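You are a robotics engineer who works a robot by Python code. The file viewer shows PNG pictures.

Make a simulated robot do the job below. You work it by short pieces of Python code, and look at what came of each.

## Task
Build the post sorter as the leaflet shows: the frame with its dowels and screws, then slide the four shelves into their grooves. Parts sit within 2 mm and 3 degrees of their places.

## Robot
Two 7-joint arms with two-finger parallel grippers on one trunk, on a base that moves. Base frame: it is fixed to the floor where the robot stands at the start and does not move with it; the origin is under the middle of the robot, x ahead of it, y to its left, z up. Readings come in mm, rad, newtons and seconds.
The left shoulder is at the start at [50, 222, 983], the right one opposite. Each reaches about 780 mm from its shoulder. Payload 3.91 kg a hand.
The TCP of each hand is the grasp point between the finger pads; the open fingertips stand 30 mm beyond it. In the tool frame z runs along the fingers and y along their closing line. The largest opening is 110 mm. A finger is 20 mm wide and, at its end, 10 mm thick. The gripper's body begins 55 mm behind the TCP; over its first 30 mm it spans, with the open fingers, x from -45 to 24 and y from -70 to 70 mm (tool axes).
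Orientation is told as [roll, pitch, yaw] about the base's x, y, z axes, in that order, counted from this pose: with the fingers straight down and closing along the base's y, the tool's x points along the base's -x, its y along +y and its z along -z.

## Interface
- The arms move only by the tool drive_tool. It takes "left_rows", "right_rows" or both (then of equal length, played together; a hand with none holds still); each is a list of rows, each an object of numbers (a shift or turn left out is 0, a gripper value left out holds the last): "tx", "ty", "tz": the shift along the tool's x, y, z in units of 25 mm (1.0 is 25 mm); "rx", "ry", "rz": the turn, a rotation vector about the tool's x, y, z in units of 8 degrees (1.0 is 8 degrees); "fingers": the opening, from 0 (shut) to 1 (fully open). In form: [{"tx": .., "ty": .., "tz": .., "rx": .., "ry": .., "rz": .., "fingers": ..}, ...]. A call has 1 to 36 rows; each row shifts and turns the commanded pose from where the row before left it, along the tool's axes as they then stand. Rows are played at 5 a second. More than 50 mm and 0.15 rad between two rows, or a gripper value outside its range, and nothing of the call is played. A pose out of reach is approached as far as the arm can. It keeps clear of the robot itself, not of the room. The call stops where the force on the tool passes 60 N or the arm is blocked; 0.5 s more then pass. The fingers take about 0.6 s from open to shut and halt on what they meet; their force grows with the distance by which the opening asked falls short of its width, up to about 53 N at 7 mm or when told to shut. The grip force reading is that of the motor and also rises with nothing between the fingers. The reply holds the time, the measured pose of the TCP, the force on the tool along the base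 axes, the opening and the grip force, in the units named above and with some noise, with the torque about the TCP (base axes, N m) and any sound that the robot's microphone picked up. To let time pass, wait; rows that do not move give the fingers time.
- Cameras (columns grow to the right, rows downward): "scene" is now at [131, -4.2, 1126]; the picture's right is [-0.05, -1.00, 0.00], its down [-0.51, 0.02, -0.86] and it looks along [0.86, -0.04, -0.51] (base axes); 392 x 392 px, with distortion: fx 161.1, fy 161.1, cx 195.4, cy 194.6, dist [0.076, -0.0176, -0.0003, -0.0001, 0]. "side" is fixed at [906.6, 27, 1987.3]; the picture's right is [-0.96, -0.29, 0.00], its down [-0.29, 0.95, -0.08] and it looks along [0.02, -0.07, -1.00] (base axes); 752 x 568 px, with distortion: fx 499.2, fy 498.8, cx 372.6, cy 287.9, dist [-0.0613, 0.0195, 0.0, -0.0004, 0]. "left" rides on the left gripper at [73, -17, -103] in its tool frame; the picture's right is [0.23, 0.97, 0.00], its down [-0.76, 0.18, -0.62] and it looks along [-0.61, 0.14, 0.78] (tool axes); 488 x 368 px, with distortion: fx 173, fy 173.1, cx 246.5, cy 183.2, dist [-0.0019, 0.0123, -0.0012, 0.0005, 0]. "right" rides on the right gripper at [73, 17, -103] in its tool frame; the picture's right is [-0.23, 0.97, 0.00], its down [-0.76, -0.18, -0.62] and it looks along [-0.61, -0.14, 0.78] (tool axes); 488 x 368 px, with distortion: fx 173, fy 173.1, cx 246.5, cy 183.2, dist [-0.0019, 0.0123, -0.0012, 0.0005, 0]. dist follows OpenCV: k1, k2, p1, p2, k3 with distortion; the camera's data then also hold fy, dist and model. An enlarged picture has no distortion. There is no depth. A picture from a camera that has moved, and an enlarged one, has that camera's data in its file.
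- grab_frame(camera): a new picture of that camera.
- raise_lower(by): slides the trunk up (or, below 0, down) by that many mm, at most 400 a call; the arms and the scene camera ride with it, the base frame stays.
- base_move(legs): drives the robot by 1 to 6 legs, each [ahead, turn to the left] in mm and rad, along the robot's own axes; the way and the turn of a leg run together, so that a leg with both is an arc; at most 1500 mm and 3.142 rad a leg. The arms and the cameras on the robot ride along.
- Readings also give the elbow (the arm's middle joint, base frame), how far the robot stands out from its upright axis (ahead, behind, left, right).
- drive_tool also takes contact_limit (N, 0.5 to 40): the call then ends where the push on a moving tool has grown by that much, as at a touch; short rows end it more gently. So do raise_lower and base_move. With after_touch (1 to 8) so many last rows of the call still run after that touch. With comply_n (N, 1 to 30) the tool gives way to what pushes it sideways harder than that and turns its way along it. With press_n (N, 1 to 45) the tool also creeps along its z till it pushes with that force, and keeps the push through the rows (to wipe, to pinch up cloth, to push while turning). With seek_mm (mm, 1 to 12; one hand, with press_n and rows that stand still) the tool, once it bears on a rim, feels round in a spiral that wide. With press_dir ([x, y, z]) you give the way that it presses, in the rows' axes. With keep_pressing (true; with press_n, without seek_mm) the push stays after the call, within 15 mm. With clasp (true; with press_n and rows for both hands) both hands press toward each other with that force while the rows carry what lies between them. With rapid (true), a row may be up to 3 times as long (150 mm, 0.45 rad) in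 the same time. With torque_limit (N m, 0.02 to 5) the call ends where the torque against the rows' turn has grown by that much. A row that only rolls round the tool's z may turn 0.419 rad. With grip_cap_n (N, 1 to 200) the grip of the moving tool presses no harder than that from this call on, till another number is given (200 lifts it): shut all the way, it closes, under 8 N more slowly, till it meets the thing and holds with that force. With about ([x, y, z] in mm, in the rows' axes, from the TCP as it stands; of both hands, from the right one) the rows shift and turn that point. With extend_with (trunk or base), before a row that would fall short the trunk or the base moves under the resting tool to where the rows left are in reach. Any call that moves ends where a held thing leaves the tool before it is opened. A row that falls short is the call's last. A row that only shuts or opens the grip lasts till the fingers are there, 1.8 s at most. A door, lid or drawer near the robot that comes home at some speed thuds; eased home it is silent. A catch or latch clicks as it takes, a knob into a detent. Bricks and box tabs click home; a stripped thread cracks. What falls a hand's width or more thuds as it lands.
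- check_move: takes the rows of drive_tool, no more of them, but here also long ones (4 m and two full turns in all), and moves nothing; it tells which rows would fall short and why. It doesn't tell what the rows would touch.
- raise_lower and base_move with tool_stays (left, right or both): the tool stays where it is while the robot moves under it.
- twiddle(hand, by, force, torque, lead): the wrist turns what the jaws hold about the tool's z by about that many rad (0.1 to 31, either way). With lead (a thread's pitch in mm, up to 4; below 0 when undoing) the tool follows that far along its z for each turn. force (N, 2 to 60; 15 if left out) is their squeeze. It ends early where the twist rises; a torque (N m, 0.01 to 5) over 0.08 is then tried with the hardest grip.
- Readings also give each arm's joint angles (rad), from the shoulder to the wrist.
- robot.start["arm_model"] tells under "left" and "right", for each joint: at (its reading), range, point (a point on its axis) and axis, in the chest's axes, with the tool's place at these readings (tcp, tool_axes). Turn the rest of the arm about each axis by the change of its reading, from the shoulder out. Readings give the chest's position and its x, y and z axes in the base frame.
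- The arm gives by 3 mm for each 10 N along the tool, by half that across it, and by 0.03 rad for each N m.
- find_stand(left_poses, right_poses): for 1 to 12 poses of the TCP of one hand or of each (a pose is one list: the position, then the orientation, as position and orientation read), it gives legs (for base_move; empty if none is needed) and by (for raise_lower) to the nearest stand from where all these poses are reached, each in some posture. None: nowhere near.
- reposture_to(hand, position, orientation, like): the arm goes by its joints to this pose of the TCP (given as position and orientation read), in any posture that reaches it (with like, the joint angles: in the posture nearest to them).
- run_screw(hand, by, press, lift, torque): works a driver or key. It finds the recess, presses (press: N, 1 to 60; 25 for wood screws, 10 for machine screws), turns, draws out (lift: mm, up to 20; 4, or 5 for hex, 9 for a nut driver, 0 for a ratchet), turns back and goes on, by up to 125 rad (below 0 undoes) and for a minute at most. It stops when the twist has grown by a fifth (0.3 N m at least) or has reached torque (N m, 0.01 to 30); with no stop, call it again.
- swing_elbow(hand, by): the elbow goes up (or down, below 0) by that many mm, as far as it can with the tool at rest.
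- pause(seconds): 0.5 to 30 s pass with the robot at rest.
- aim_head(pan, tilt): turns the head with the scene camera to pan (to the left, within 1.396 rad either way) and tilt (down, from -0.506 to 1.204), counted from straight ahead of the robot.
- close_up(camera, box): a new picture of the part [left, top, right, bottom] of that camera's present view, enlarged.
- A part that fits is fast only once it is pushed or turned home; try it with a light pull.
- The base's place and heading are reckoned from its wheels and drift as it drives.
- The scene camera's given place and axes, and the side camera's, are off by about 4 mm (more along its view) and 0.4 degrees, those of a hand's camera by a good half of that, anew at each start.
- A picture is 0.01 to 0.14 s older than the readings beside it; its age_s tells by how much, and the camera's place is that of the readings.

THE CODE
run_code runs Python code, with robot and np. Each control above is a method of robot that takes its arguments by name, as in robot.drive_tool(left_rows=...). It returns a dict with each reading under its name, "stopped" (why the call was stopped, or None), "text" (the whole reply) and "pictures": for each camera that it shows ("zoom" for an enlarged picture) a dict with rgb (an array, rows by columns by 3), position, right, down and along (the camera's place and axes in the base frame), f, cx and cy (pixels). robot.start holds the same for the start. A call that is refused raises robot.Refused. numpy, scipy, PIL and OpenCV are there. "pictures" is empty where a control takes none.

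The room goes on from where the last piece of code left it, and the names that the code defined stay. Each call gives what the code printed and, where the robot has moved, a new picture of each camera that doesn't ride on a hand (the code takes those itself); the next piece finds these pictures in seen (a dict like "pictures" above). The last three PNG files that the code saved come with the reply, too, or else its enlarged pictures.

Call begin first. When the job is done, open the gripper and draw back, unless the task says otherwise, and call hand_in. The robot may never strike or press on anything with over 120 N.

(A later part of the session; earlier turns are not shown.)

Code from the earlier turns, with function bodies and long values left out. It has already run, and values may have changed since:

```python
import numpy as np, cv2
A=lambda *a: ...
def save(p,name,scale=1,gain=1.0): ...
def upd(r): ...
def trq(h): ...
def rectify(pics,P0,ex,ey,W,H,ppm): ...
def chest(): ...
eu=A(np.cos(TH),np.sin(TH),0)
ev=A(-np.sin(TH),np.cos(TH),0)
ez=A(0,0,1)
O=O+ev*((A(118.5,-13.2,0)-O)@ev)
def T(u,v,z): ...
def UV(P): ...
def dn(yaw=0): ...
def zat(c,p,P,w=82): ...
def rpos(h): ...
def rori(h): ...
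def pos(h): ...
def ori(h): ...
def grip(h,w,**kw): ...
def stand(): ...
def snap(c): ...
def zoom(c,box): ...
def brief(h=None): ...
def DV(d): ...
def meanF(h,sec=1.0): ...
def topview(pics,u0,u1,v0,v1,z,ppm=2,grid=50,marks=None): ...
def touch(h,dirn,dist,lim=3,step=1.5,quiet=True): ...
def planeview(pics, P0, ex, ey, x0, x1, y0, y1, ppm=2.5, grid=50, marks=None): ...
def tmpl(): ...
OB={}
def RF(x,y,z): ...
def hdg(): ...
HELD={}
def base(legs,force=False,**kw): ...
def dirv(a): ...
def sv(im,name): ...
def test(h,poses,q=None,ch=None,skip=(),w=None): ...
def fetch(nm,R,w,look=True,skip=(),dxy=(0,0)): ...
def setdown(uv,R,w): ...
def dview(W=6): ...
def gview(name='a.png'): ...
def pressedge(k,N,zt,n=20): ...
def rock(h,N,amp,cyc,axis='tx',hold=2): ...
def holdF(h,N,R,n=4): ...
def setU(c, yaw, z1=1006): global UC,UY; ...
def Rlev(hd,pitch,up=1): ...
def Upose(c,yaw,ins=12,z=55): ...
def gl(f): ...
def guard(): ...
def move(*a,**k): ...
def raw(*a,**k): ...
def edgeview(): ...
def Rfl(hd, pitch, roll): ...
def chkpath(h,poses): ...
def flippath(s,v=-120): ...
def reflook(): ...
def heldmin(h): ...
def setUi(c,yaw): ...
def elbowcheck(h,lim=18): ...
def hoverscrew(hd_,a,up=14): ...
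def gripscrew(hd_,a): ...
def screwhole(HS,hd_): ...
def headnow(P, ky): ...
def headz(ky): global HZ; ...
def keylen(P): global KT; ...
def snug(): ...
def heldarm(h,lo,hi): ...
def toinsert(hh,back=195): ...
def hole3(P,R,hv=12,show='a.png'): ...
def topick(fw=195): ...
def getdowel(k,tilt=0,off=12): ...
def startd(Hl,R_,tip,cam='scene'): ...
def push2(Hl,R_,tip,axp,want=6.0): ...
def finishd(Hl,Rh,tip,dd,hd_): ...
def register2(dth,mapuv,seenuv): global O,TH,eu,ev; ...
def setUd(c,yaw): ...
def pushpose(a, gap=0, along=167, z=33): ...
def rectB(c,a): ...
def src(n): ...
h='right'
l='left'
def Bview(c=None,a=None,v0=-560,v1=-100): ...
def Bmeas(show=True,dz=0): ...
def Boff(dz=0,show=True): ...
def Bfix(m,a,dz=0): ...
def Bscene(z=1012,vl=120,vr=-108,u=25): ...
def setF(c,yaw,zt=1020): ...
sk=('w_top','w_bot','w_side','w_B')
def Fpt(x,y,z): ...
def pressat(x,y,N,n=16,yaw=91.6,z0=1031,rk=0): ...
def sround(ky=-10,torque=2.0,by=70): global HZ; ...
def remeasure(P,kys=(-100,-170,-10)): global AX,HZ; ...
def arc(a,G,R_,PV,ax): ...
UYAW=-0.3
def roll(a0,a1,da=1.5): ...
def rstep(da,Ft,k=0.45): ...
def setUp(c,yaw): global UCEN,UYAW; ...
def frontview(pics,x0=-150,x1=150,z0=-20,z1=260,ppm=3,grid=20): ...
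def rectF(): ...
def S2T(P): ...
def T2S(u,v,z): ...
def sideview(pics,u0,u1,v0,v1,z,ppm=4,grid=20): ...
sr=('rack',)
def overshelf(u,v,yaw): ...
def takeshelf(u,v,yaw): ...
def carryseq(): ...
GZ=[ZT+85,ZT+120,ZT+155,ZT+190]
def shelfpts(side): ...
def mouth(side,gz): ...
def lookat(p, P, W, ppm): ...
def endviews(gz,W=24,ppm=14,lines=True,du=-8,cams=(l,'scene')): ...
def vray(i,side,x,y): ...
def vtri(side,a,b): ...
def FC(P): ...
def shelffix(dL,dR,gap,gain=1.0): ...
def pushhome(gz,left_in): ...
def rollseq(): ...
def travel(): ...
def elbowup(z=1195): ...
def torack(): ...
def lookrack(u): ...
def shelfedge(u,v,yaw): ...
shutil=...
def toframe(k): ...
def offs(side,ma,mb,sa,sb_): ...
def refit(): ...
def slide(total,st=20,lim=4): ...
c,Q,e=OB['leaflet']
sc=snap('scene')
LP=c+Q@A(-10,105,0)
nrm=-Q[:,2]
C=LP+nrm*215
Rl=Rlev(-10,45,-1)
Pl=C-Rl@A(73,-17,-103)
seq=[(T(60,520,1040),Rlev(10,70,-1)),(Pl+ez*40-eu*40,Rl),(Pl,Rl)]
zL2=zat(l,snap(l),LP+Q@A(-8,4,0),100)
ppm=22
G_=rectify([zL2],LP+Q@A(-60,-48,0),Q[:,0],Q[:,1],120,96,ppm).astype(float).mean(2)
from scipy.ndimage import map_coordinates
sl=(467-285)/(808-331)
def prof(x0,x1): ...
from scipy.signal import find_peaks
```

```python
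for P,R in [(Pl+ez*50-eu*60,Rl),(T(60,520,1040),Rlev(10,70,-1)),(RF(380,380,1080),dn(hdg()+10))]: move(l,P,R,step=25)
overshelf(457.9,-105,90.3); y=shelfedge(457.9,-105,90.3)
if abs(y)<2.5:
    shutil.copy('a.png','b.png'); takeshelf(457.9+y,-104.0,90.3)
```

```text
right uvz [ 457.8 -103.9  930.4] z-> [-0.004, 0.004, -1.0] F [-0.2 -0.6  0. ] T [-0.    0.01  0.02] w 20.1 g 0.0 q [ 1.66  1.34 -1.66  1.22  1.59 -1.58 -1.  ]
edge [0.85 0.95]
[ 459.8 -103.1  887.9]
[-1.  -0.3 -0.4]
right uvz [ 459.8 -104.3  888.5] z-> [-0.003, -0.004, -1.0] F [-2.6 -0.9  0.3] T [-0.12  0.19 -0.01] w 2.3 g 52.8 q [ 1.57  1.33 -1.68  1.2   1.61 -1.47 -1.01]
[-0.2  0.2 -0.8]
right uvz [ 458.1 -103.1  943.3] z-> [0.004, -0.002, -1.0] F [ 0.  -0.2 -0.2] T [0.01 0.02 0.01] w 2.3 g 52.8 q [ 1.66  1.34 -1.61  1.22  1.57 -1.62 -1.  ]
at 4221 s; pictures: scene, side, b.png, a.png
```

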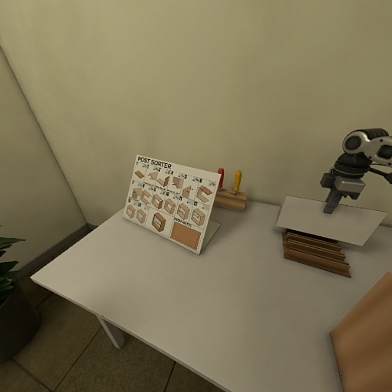

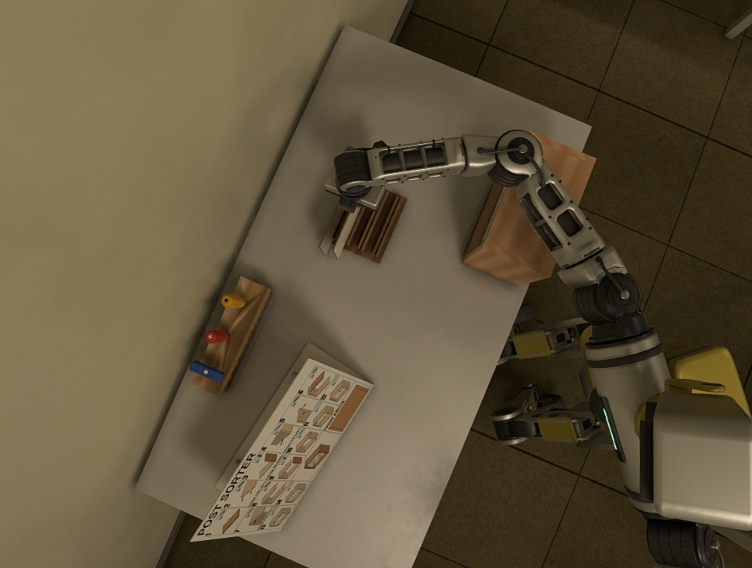

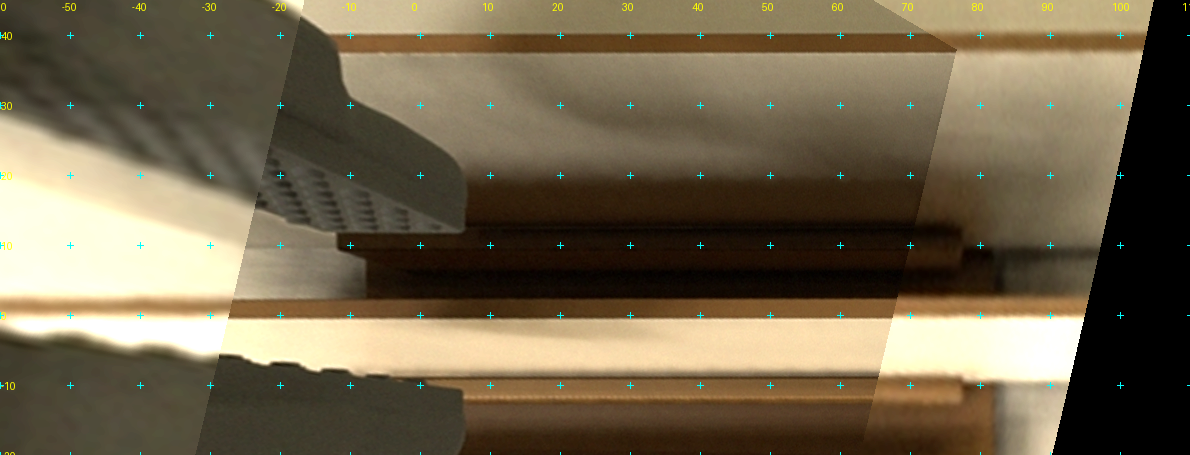

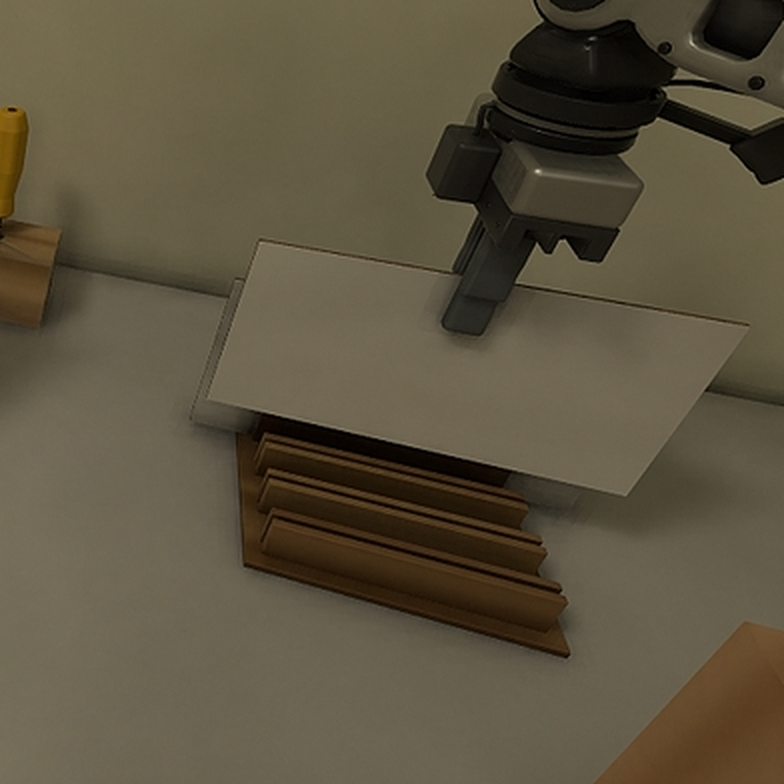

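```python
def toframe(k,us=-616):
    move(h,T(pos(h)@eu-O@eu-40,-102,965),dn(90.3),step=15,skip=sr); move(h,T(355,-100,980),dn(90.3),step=15,skip=sr)
    for P,R in carryseq(): move(h,P,R,step=25,skip=sr)
    elbowup(); c=UV(chest()[0]); d=(c[0]-us)/np.cos(np.radians(hdg()))
    base([[-d,0],[0,np.radians(-hdg())]]); stand()
    sc=snap('scene'); z=zat('scene',sc,Fpt(-75,0,870),170); sv(topview([sc,z],-40,220,-420,-80,989.5,2.5,20,marks=[rectF()]),'b.png')
    Rs=Rfl(UYAW-0.8,0,-90); seq=rollseq()+[(Fpt(-75-166,0,GZ[k]),Rs)]
    assert chkpath(h,seq)
    for P,R in seq: move(h,P,R,step=20,astep=0.1)
    brief(h)
    for P,R in [(T(-140,40,GZ[k]+150),Rlev(-15,50,-1)),(T(-60,-55,GZ[k]+62),Rlev(-30,15,-1))]: move(l,P,R,step=20)
    upd(robot.pause(seconds=0.5)); endviews(GZ[k],W=32,ppm=10.5,du=-14)
print(pos(h)@eu-O@eu)
toframe(2)
```

```text
459.24506392576444
  elbow [ 225. -190. 1182.] clear 88 [ 2.02  1.09 -1.35  2.2   1.56 -1.68 -0.47]
  near: {('rightheld', 'w_top'): 27, ('rightheld', 'w_side'): 27}
stand uv [-609. -258. 1110.] heading -0.2
10 every row is in reach
right uvz [-135.7 -243.8  905.6] z-> [1.0, 0.01, 0.0] F [-0.3 -0.2 -0.9] T [ 0.    0.05 -0.01] w 2.3 g 53.0 q [ 1.61 -0.1  -2.38  1.82  0.1  -1.85 -2.3 ]
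at 4250 s; pictures: scene, side, b.png, a.png
```

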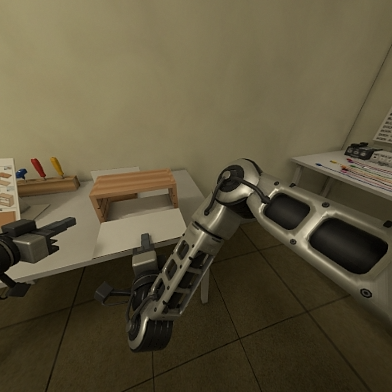

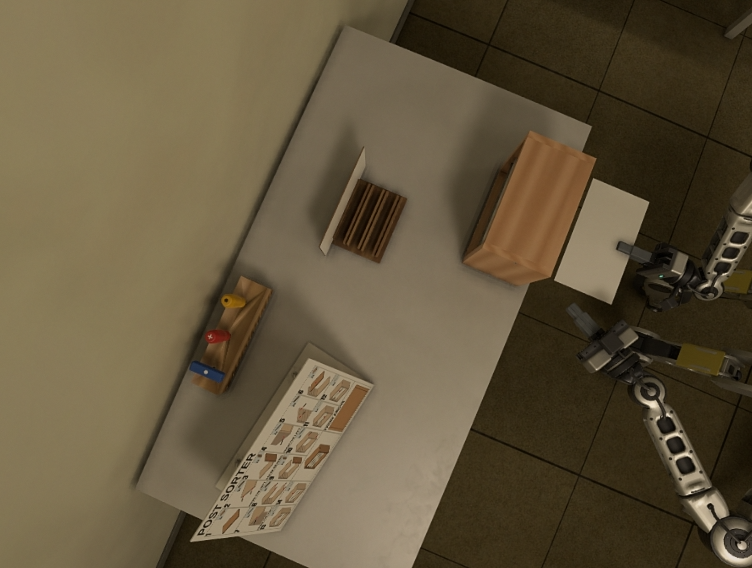

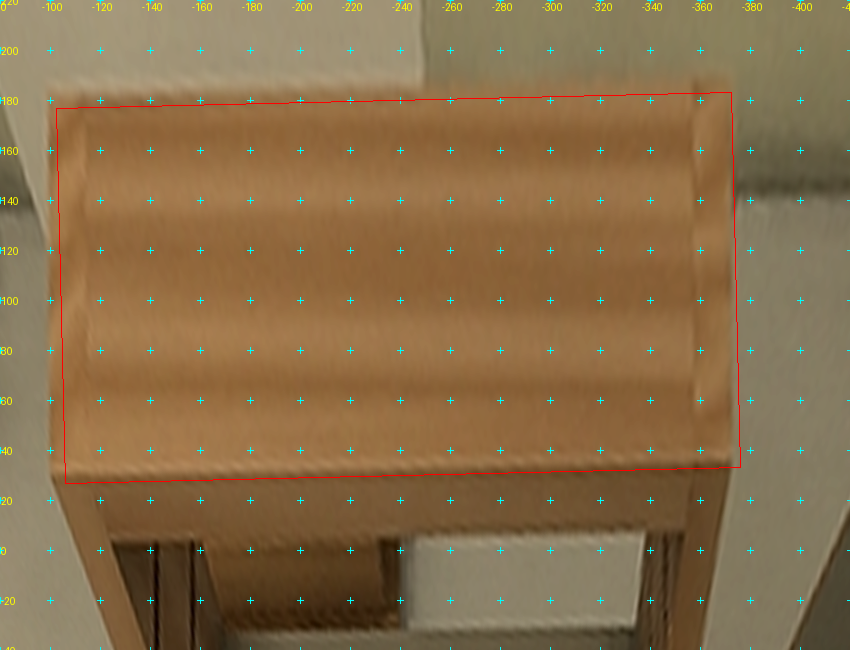

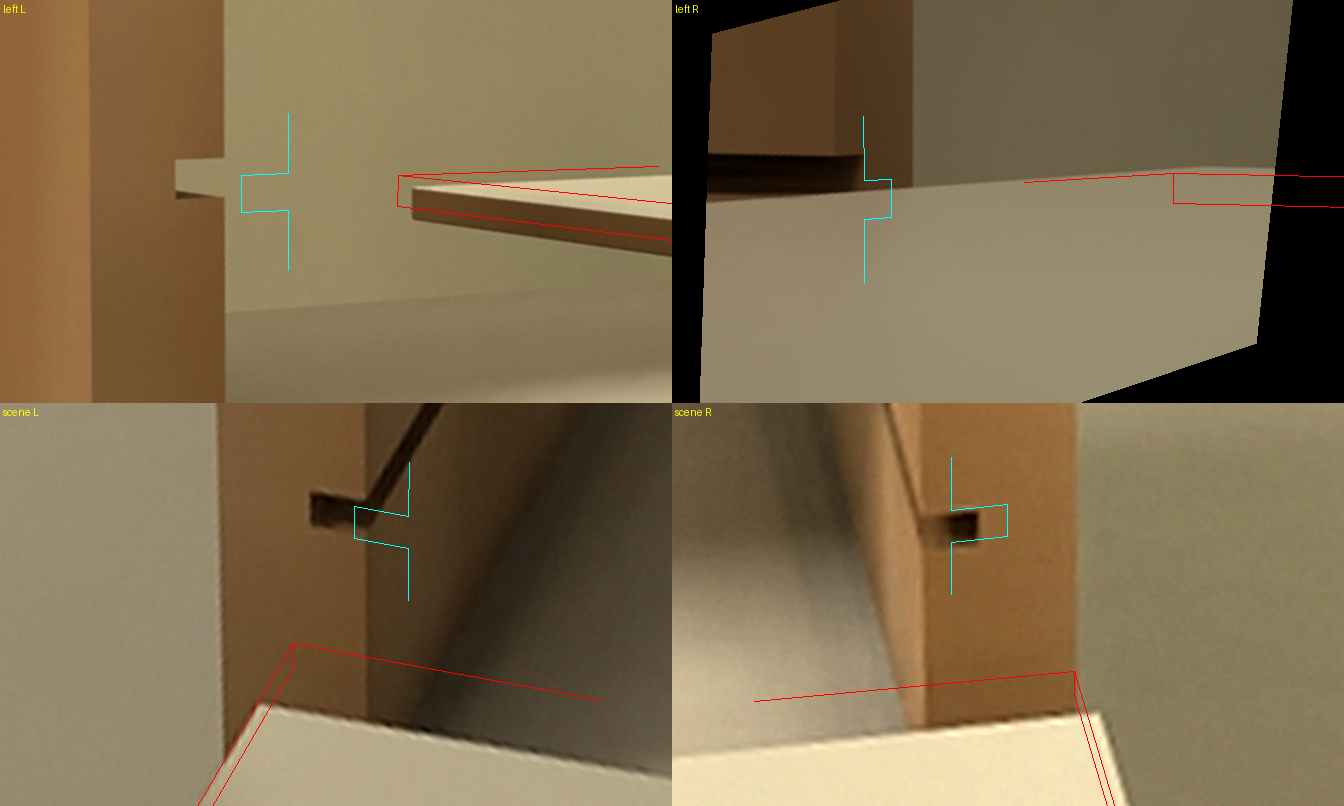

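```python
dL=offs(1,(176,159),(310,491),(412,188),(259,703)); dR=offs(-1,(864,155),(978,511),(1205,166),(1099,712))
refit(); shelffix(dL,dR,4)
endviews(GZ[2],W=14,ppm=24,du=-2,lines=False)
```

```text
side 1 mouth [  2.1 131.7 908.1] 2.2 shelf [-31.5 126.  906.9] 2.4 -> shelf is off by [-33.67  -5.22  -0.61]
side -1 mouth [   0.9 -121.6  908.8] 2.9 shelf [ -32.7 -127.1  908. ] 2.9 -> shelf is off by [-33.61  -5.99  -0.15]
frame [ 106.3 -234.6] 1.05
yaw 0.02 roll -0.10
right uvz [-106.5 -238.2  906.5] z-> [1.0, 0.009, 0.004] F [ 0.1  0.  -1.1] T [-0.02  0.06  0.05] w 2.3 g 53.1 q [ 1.61 -0.07 -2.33  1.74  0.07 -1.76 -2.37]
at 4252 s; pictures: scene, side, a.png
```

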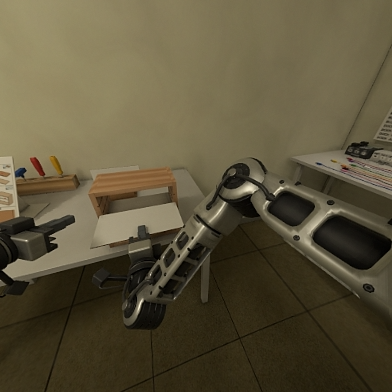

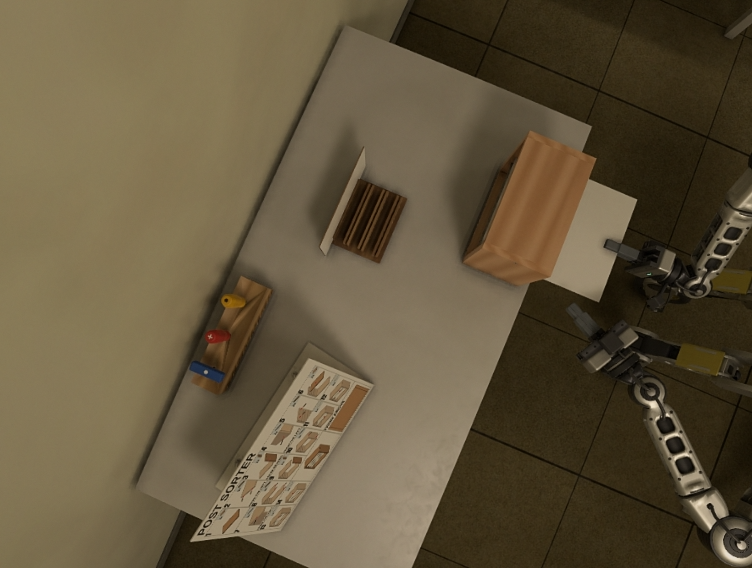

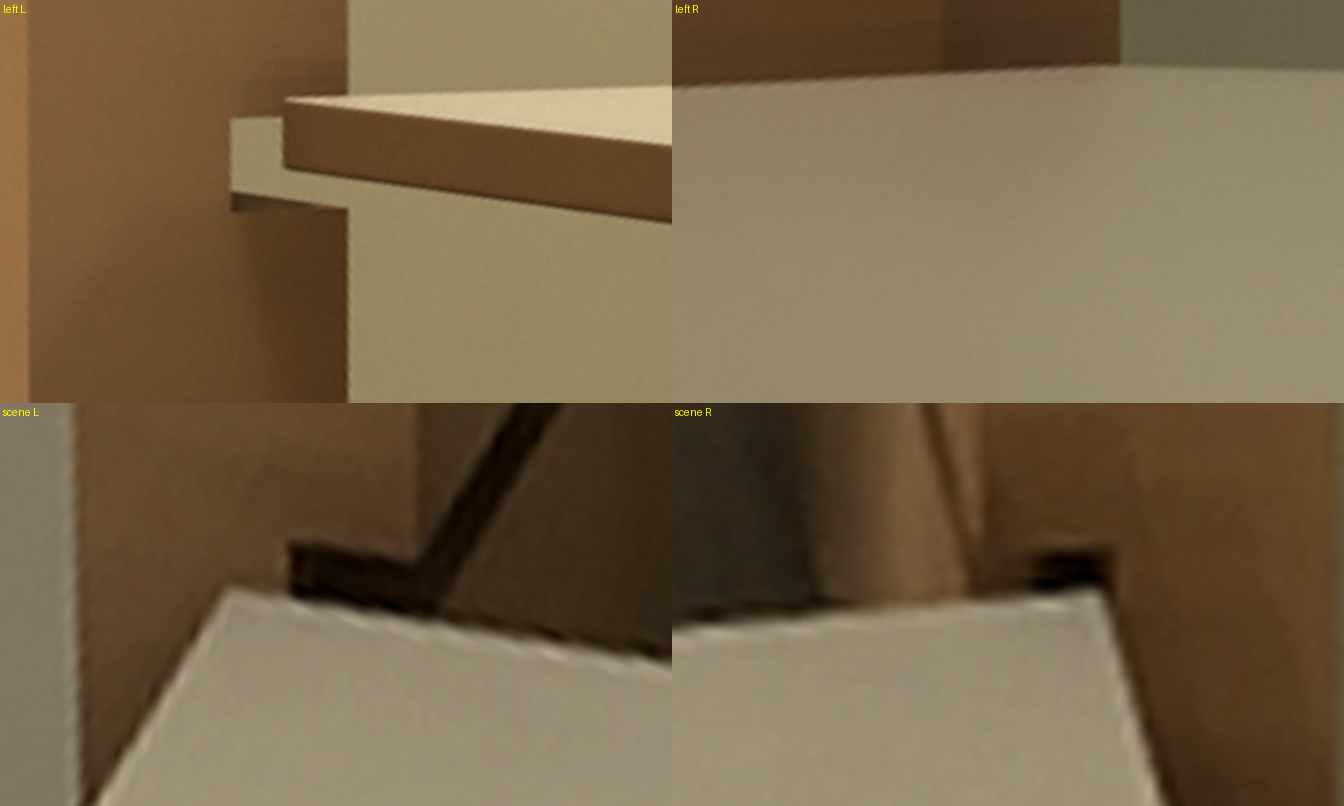

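```python
dL=offs(1,(230,119),(288,543),(284,99),(228,588)); dR=offs(-1,(1005,98),(1113,547),(1105,65),(1101,591))
shelffix(dL,dR,3)
endviews(GZ[2],W=14,ppm=24,du=-2,lines=False)
```

```text
side 1 mouth [  0.2 126.8 907.9] 2.3 shelf [ -5.8 127.4 909. ] 2.1 -> shelf is off by [-5.95  1.1   1.71]
side -1 mouth [   0.2 -126.7  908.7] 2.9 shelf [  -5.4 -125.3  910.2] 2.7 -> shelf is off by [-5.56  0.9   2.08]
yaw 0.09 roll -0.09
right uvz [-103.5 -240.4  905.1] z-> [1.0, 0.008, 0.003] F [-0.8 -0.1 -0.6] T [0.02 0.09 0.  ] w 2.3 g 53.3 q [ 1.6  -0.07 -2.34  1.73  0.06 -1.75 -2.36]
at 4254 s; pictures: scene, side, a.png
```

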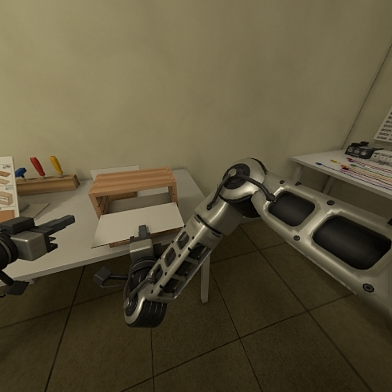

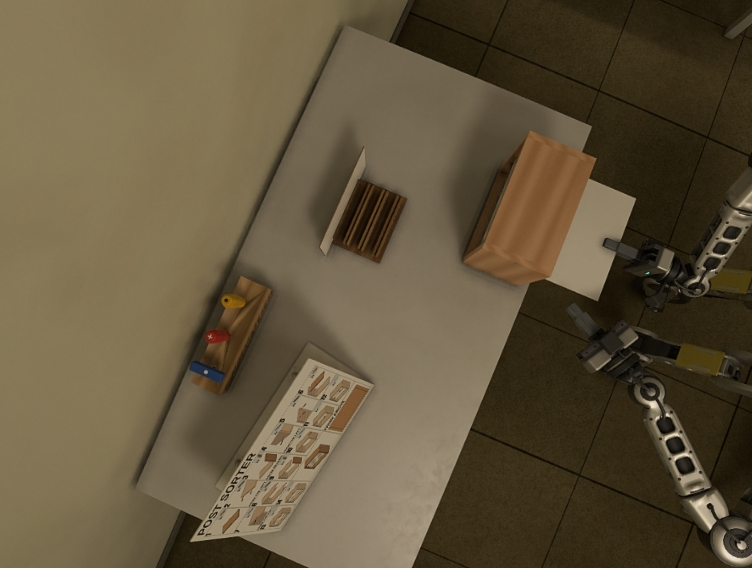

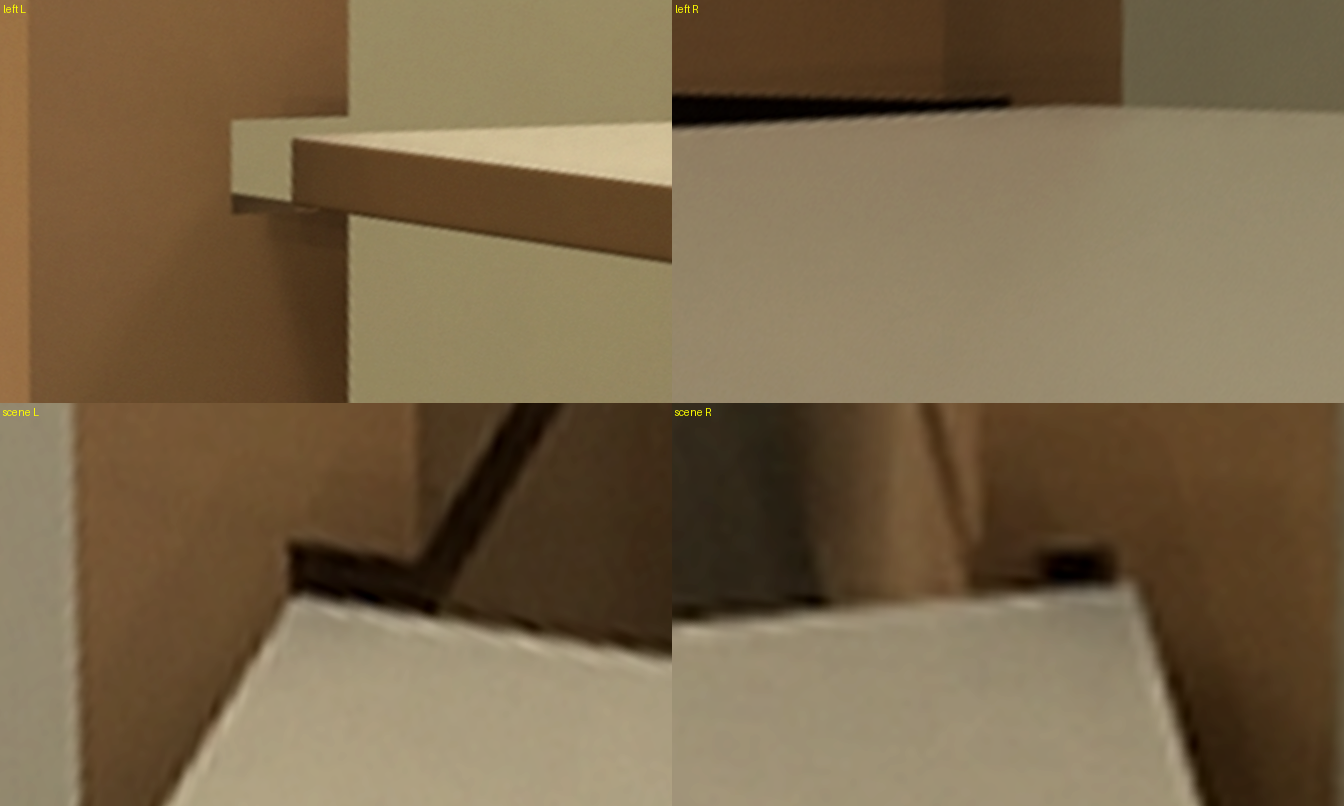

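```python
dL=offs(1,(231,121),(288,543),(292,139),(294,595)); dR=offs(-1,(1009,98),(1113,547),(1080,104),(1133,584))
dL[1]*=0.8; dR[1]*=0.8
shelffix(dL,dR,1.2)
ok=touch(h,dirv(UYAW),8,lim=2.5,step=1.0); print(ok,meanF(h,0.5).round(1),DV(trq(h)).round(2)); brief(h)
endviews(GZ[2],W=14,ppm=24,du=-2,lines=False)
```

```text
side 1 mouth [  0.2 126.8 907.9] 2.2 shelf [ -2.8 125.5 907.2] 2.1 -> shelf is off by [-2.97 -0.8  -0.04]
side -1 mouth [   0.  -126.7  908.7] 2.7 shelf [  -3.1 -127.2  908.5] 2.4 -> shelf is off by [-3.16 -0.96  0.38]
yaw -0.04 roll -0.10
right uvz [-103.1 -239.9  905. ] z-> [1.0, 0.008, 0.004] F [-0.3  0.6 -1.9] T [0.02 0.04 0.01] w 2.3 g 53.5 q [ 1.6  -0.07 -2.34  1.72  0.06 -1.74 -2.36]
False [-0.1  0.2 -0.9] [-0.01  0.04  0.03]
right uvz [ -94.4 -240.3  904.9] z-> [1.0, 0.008, 0.004] F [-1.   0.5 -0.3] T [-0.01  0.04  0.03] w 2.3 g 53.3 q [ 1.61 -0.07 -2.34  1.7   0.06 -1.71 -2.36]
at 4257 s; pictures: scene, side, a.png
```

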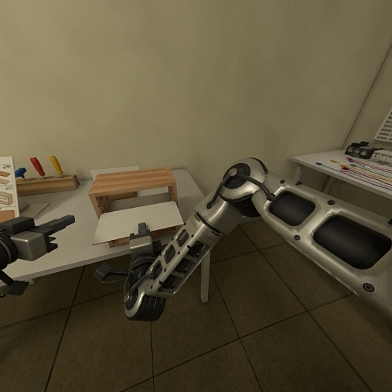

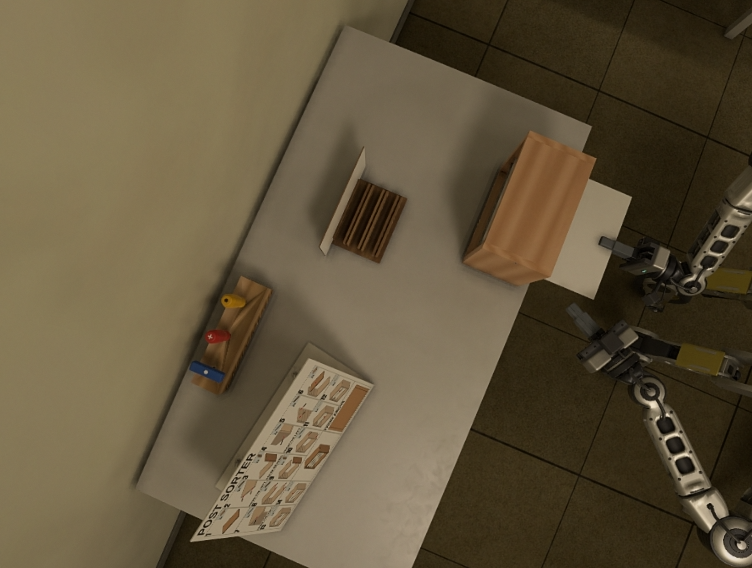

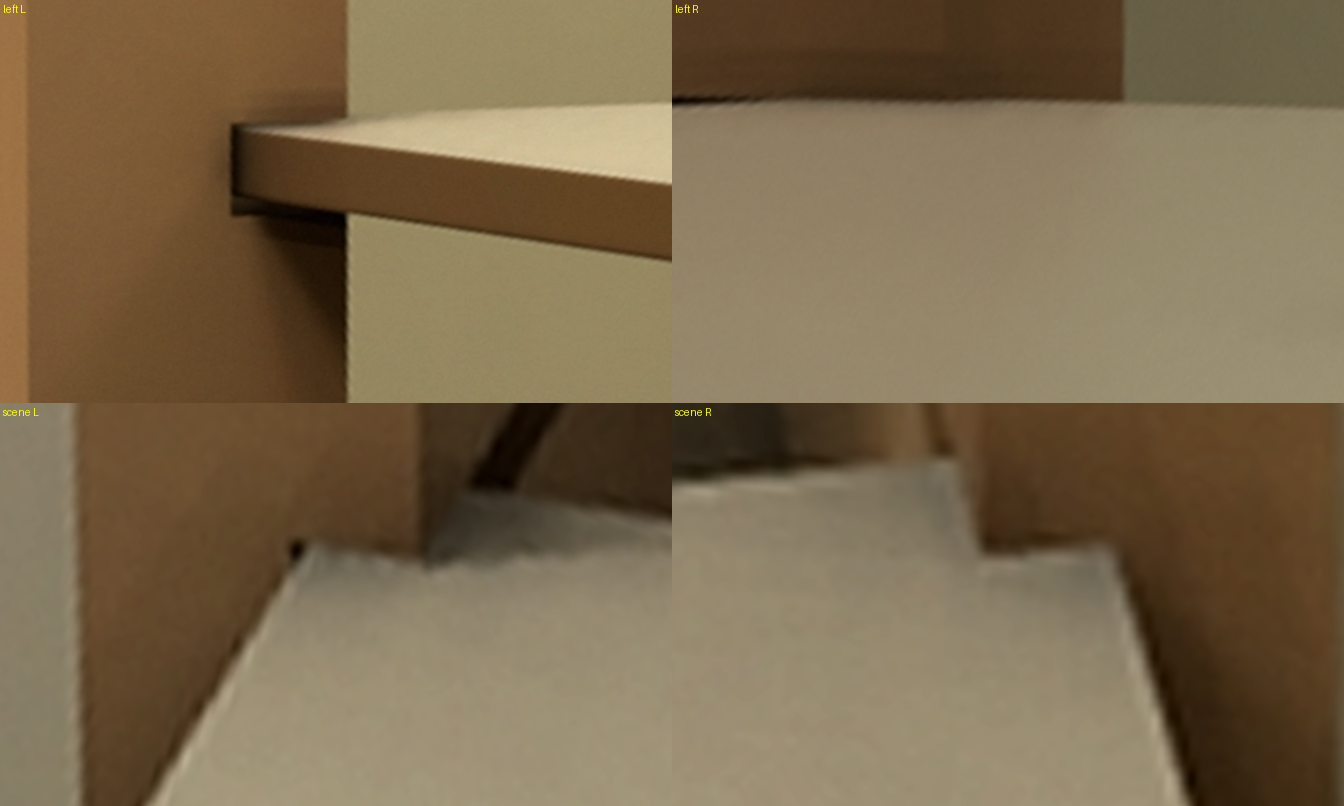

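```python
def pushto(gz,left_in,depth,release=True):
    ax=dirv(UYAW); R_=Rfl(UYAW,0,-90)
    if release:
        grip(h,14,grip_cap_n=200); HELD[h]=[]
        move(h,rpos(h)-ax*45,rori(h),skip=sk,step=5,contact_limit=3); grip(h,0,grip_cap_n=20)
    P=Fpt(-75-30,0,gz+2.5)
    move(h,P-ax*(left_in+9),R_,skip=sk,step=4)
    r=move(h,P+ax*(depth-7),R_,skip=sk,step=3,contact_limit=3.5)
    if not r['stopped']:
        e=(P+ax*depth-rpos(h))@ax; r=raw(h,ax*e,10,contact_limit=3)
    print('tips past the face by',round((rpos(h)-P)@ax,2),meanF(h,0.5).round(1),round((rpos(h)-P)@ax,2))
raw(h,-ez*0.3+ev*0.2,1); grip(h,0,grip_cap_n=12); d=slide(80)
if d>72:
    pushto(GZ[2],140-7-d,-0.8)
    move(h,rpos(h)-dirv(UYAW)*110,ori(h),skip=sk,step=12)
endviews(GZ[2],W=14,ppm=24,du=-2,lines=False); brief(h)
```

```text
in 9.8 side -1.3 z 905.1 F [ 0.1  0.6 -0.8] T [-0.    0.08  0.04] False []
in 20.0 side -1.2 z 906.4 F [ 0.   0.6 -0.8] T [0.01 0.07 0.03] False []
in 41.2 side -1.4 z 905.2 F [ 0.4 -0.2 -0.7] T [ 0.01  0.04 -0.05] False []
in 60.7 side -0.5 z 905.1 F [-0.2 -0.3 -0.9] T [ 0.02  0.04 -0.05] False []
in 80.3 side -1.0 z 905.2 F [ 0.2 -0.1 -1. ] T [-0.05  0.08 -0.03] False []
tips past the face by 0.24 [-0.   0.1 -0.2] 0.24
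right uvz [-108.6 -239.7  909. ] z-> [1.0, 0.019, 0.0] F [0.7 0.5 0.4] T [-0.04 -0.03  0.  ] w 0.0 g 15.4 q [ 1.53  0.01 -2.24  1.75 -0.06 -1.75 -2.48]
at 4285 s; pictures: scene, side, a.png
```

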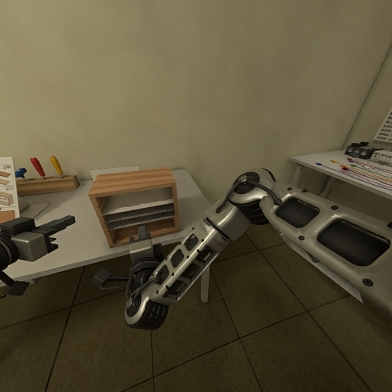

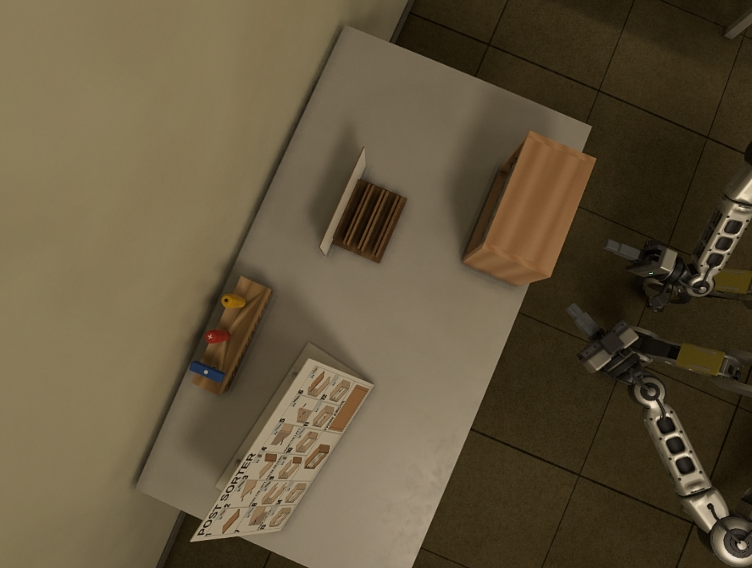

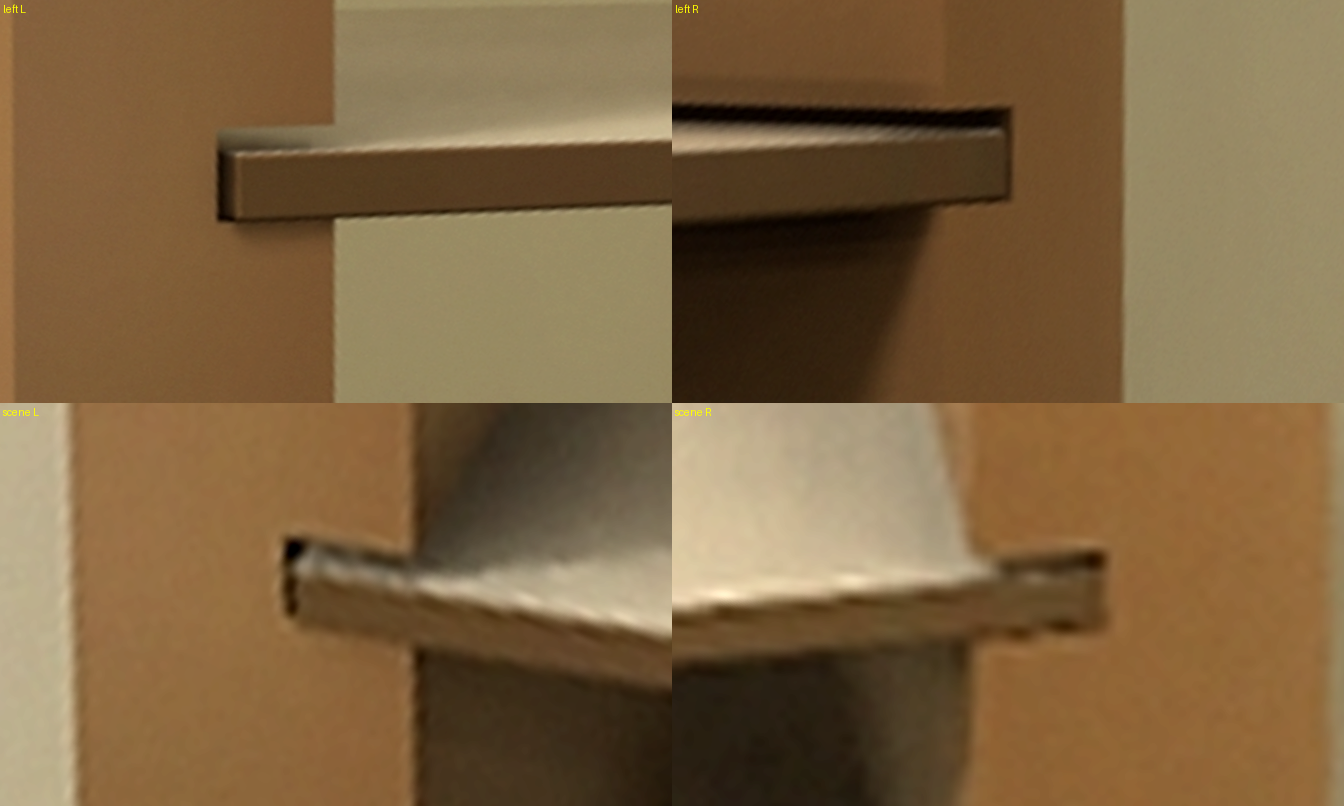

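```python
travel(); torack(); lookrack(497)
```

```text
10 every row is in reach
left uvz [-226.7  121.3 1081. ] z-> [0.0, 0.0, -1.0] F [-0.3  0.7  0. ] T [-0.02  0.05  0.03] w 0.0 g 0.2 q [ 2.33  1.26 -1.95  1.79  1.87 -1.87  0.7 ]
right uvz [-208.3 -488.5 1134.3] z-> [0.574, -0.004, -0.819] F [1.  0.6 0.9] T [-0.05  0.04  0.  ] w 0.0 g 15.3 q [ 1.51  0.94 -0.76  2.21  1.4  -1.98 -0.5 ]
  elbow [-428. -735. 1192.] clear 429 [ 2.09  1.1  -1.45  2.21  1.56 -1.63 -0.46]
stand uv [-225.   59. 1114.] heading 39.9
  elbow [ 221. -191. 1191.] clear 92 [ 2.09  1.1  -1.44  2.21  1.56 -1.64 -0.46]
  !err right [-0.31 -1.6  -3.8 ] 0.002
  elbow [ 166. -290. 1122.] clear 71 [ 1.85  1.55 -1.53  1.89  1.68 -1.87 -0.69]
  elbow [ 218. -223. 1137.] clear 79 [ 1.74  1.26 -1.63  0.86  1.54 -1.69 -1.28]
at 4312 s; pictures: scene, side, a.png
```

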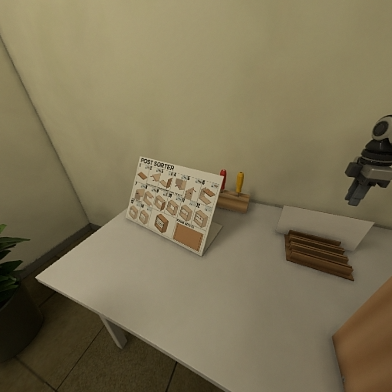

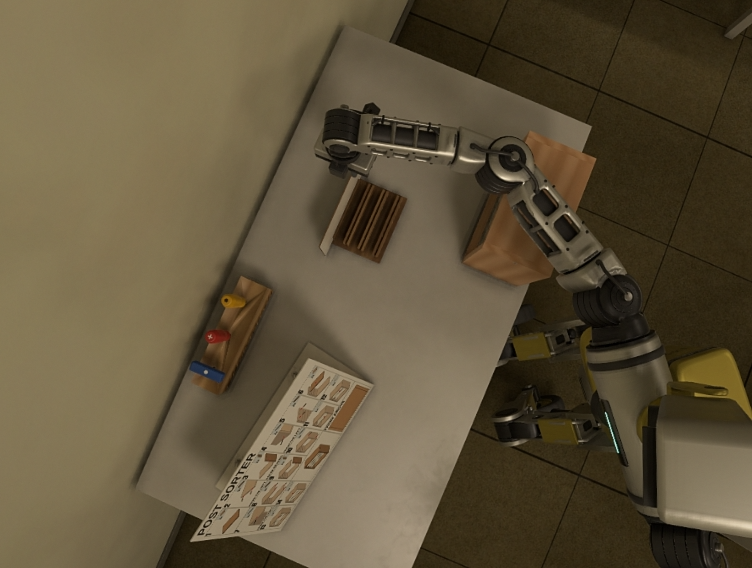

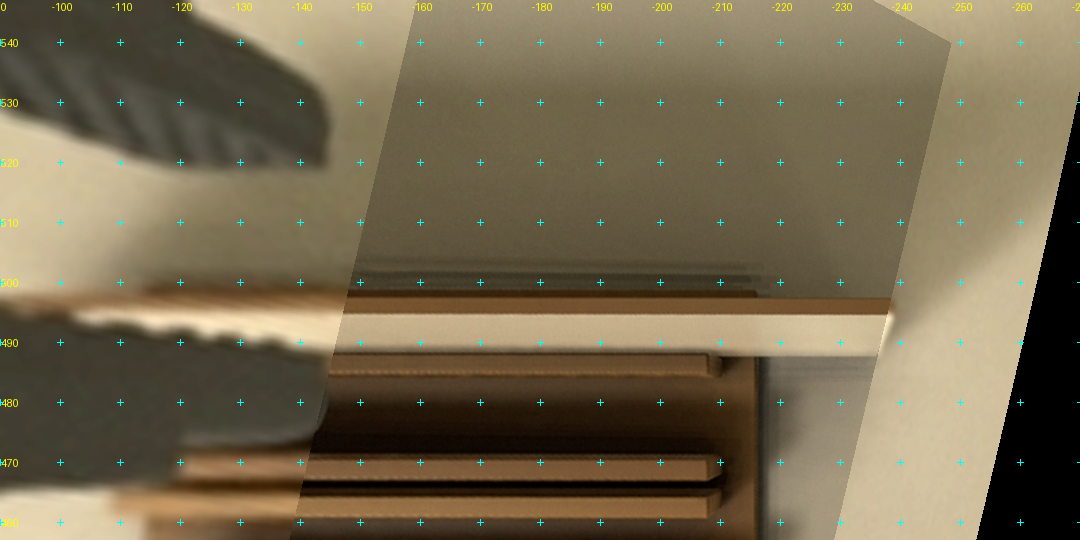

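```python
overshelf(496.2,-113.5,89.9); y=shelfedge(496.2,-113.5,89.9); print(y)
```

```text
right uvz [ 495.4 -113.4  930.5] z-> [0.002, -0.0, -1.0] F [-0.   0.8 -1.2] T [0.   0.05 0.  ] w 20.0 g 0.0 q [ 1.63  1.22 -1.62  0.93  1.58 -1.58 -1.16]
edge [-1.25 -1.15]
-1.2500000000000004
at 4315 s; pictures: scene, side, a.png
```

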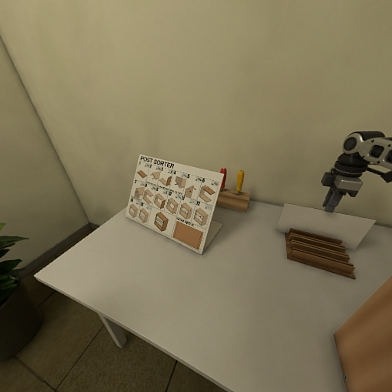

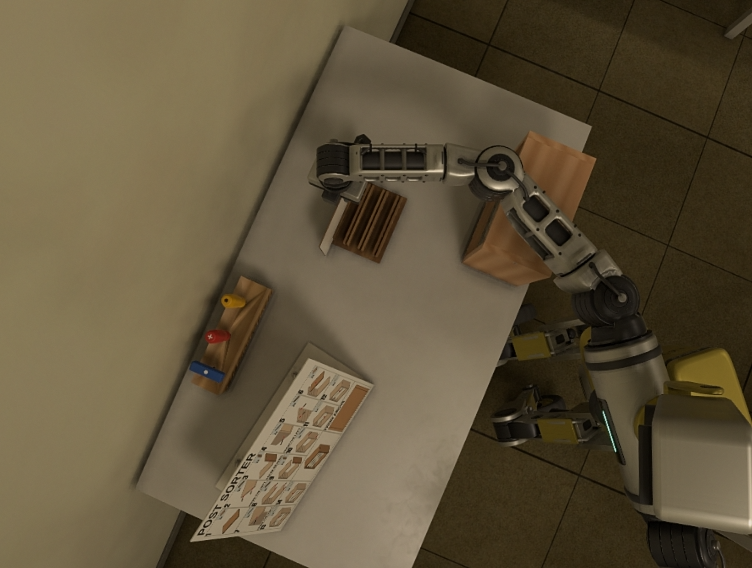

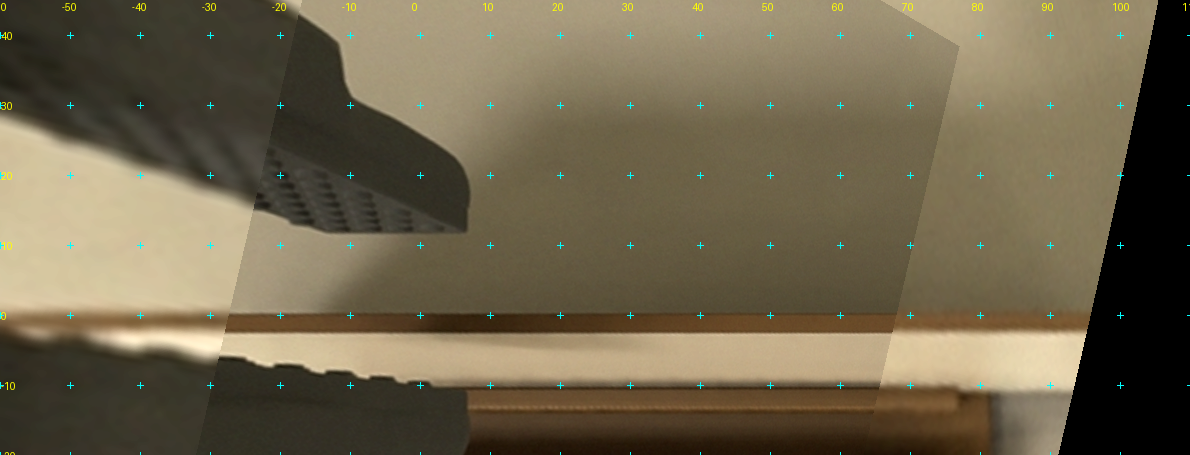

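```python
takeshelf(496.2+y,-112.8,89.9)
```

```text
[ 496.  -111.7  890.9]
[-0.   0.1  0.1]
right uvz [ 495.7 -111.8  892.2] z-> [0.003, -0.001, -1.0] F [-0.2  0.2  0. ] T [0.04 0.08 0.02] w 2.4 g 52.9 q [ 1.53  1.21 -1.62  0.93  1.61 -1.49 -1.16]
[-0.2 -0.1 -0.7]
right uvz [ 495.6 -112.4  947. ] z-> [0.003, -0.0, -1.0] F [-0.5 -0.6 -0.9] T [ 0.01  0.   -0.02] w 2.4 g 52.5 q [ 1.64  1.22 -1.57  0.94  1.55 -1.64 -1.16]
at 4323 s; pictures: scene, side, a.png
```

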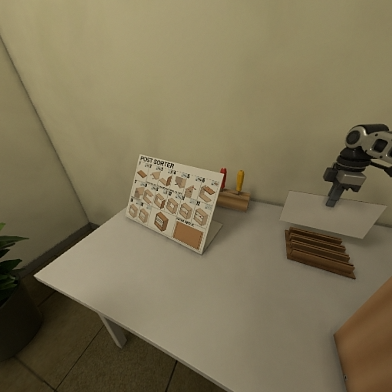

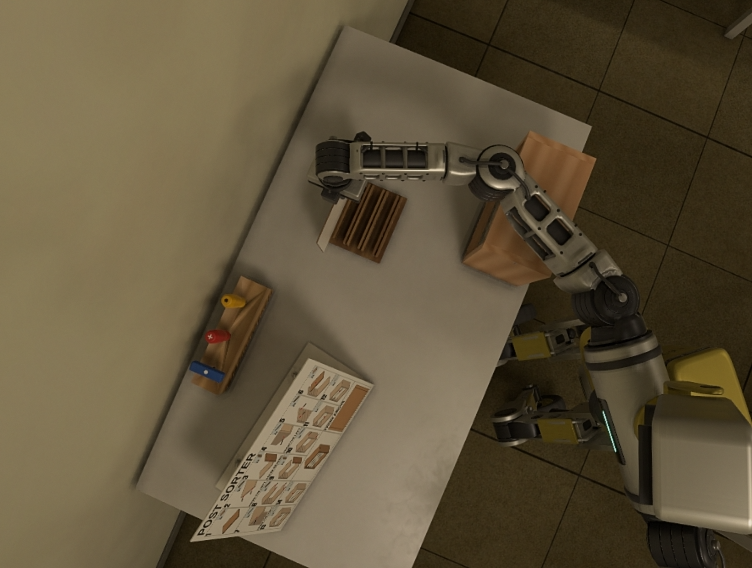

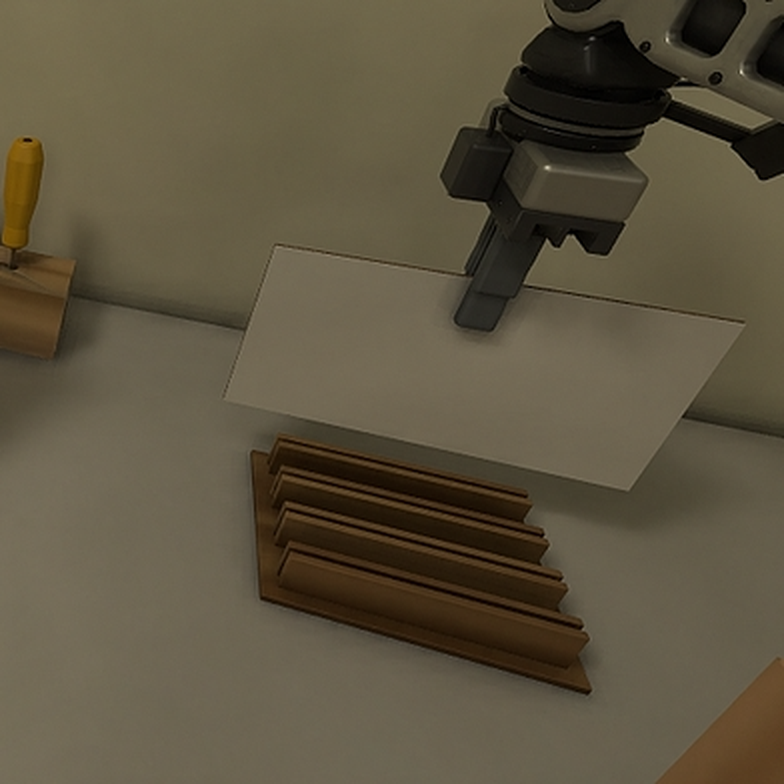

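```python
toframe(3)
```

```text
elbow [ 220. -195. 1191.] clear 91 [ 2.1   1.11 -1.46  2.21  1.57 -1.62 -0.46]
  near: {('rightheld', 'w_top'): 24, ('rightheld', 'w_side'): 24}
stand uv [-618. -269. 1113.] heading -0.6
10 every row is in reach
right uvz [-134.5 -239.5  938.7] z-> [1.0, 0.003, 0.005] F [ 0.5 -0.1 -0.5] T [0.07 0.07 0.  ] w 2.4 g 52.9 q [ 1.7  -0.14 -2.33  1.8   0.19 -1.8  -2.33]
  !err left [-0.84  0.42  3.7 ] 0.004
at 4351 s; pictures: scene, side, b.png, a.png
```

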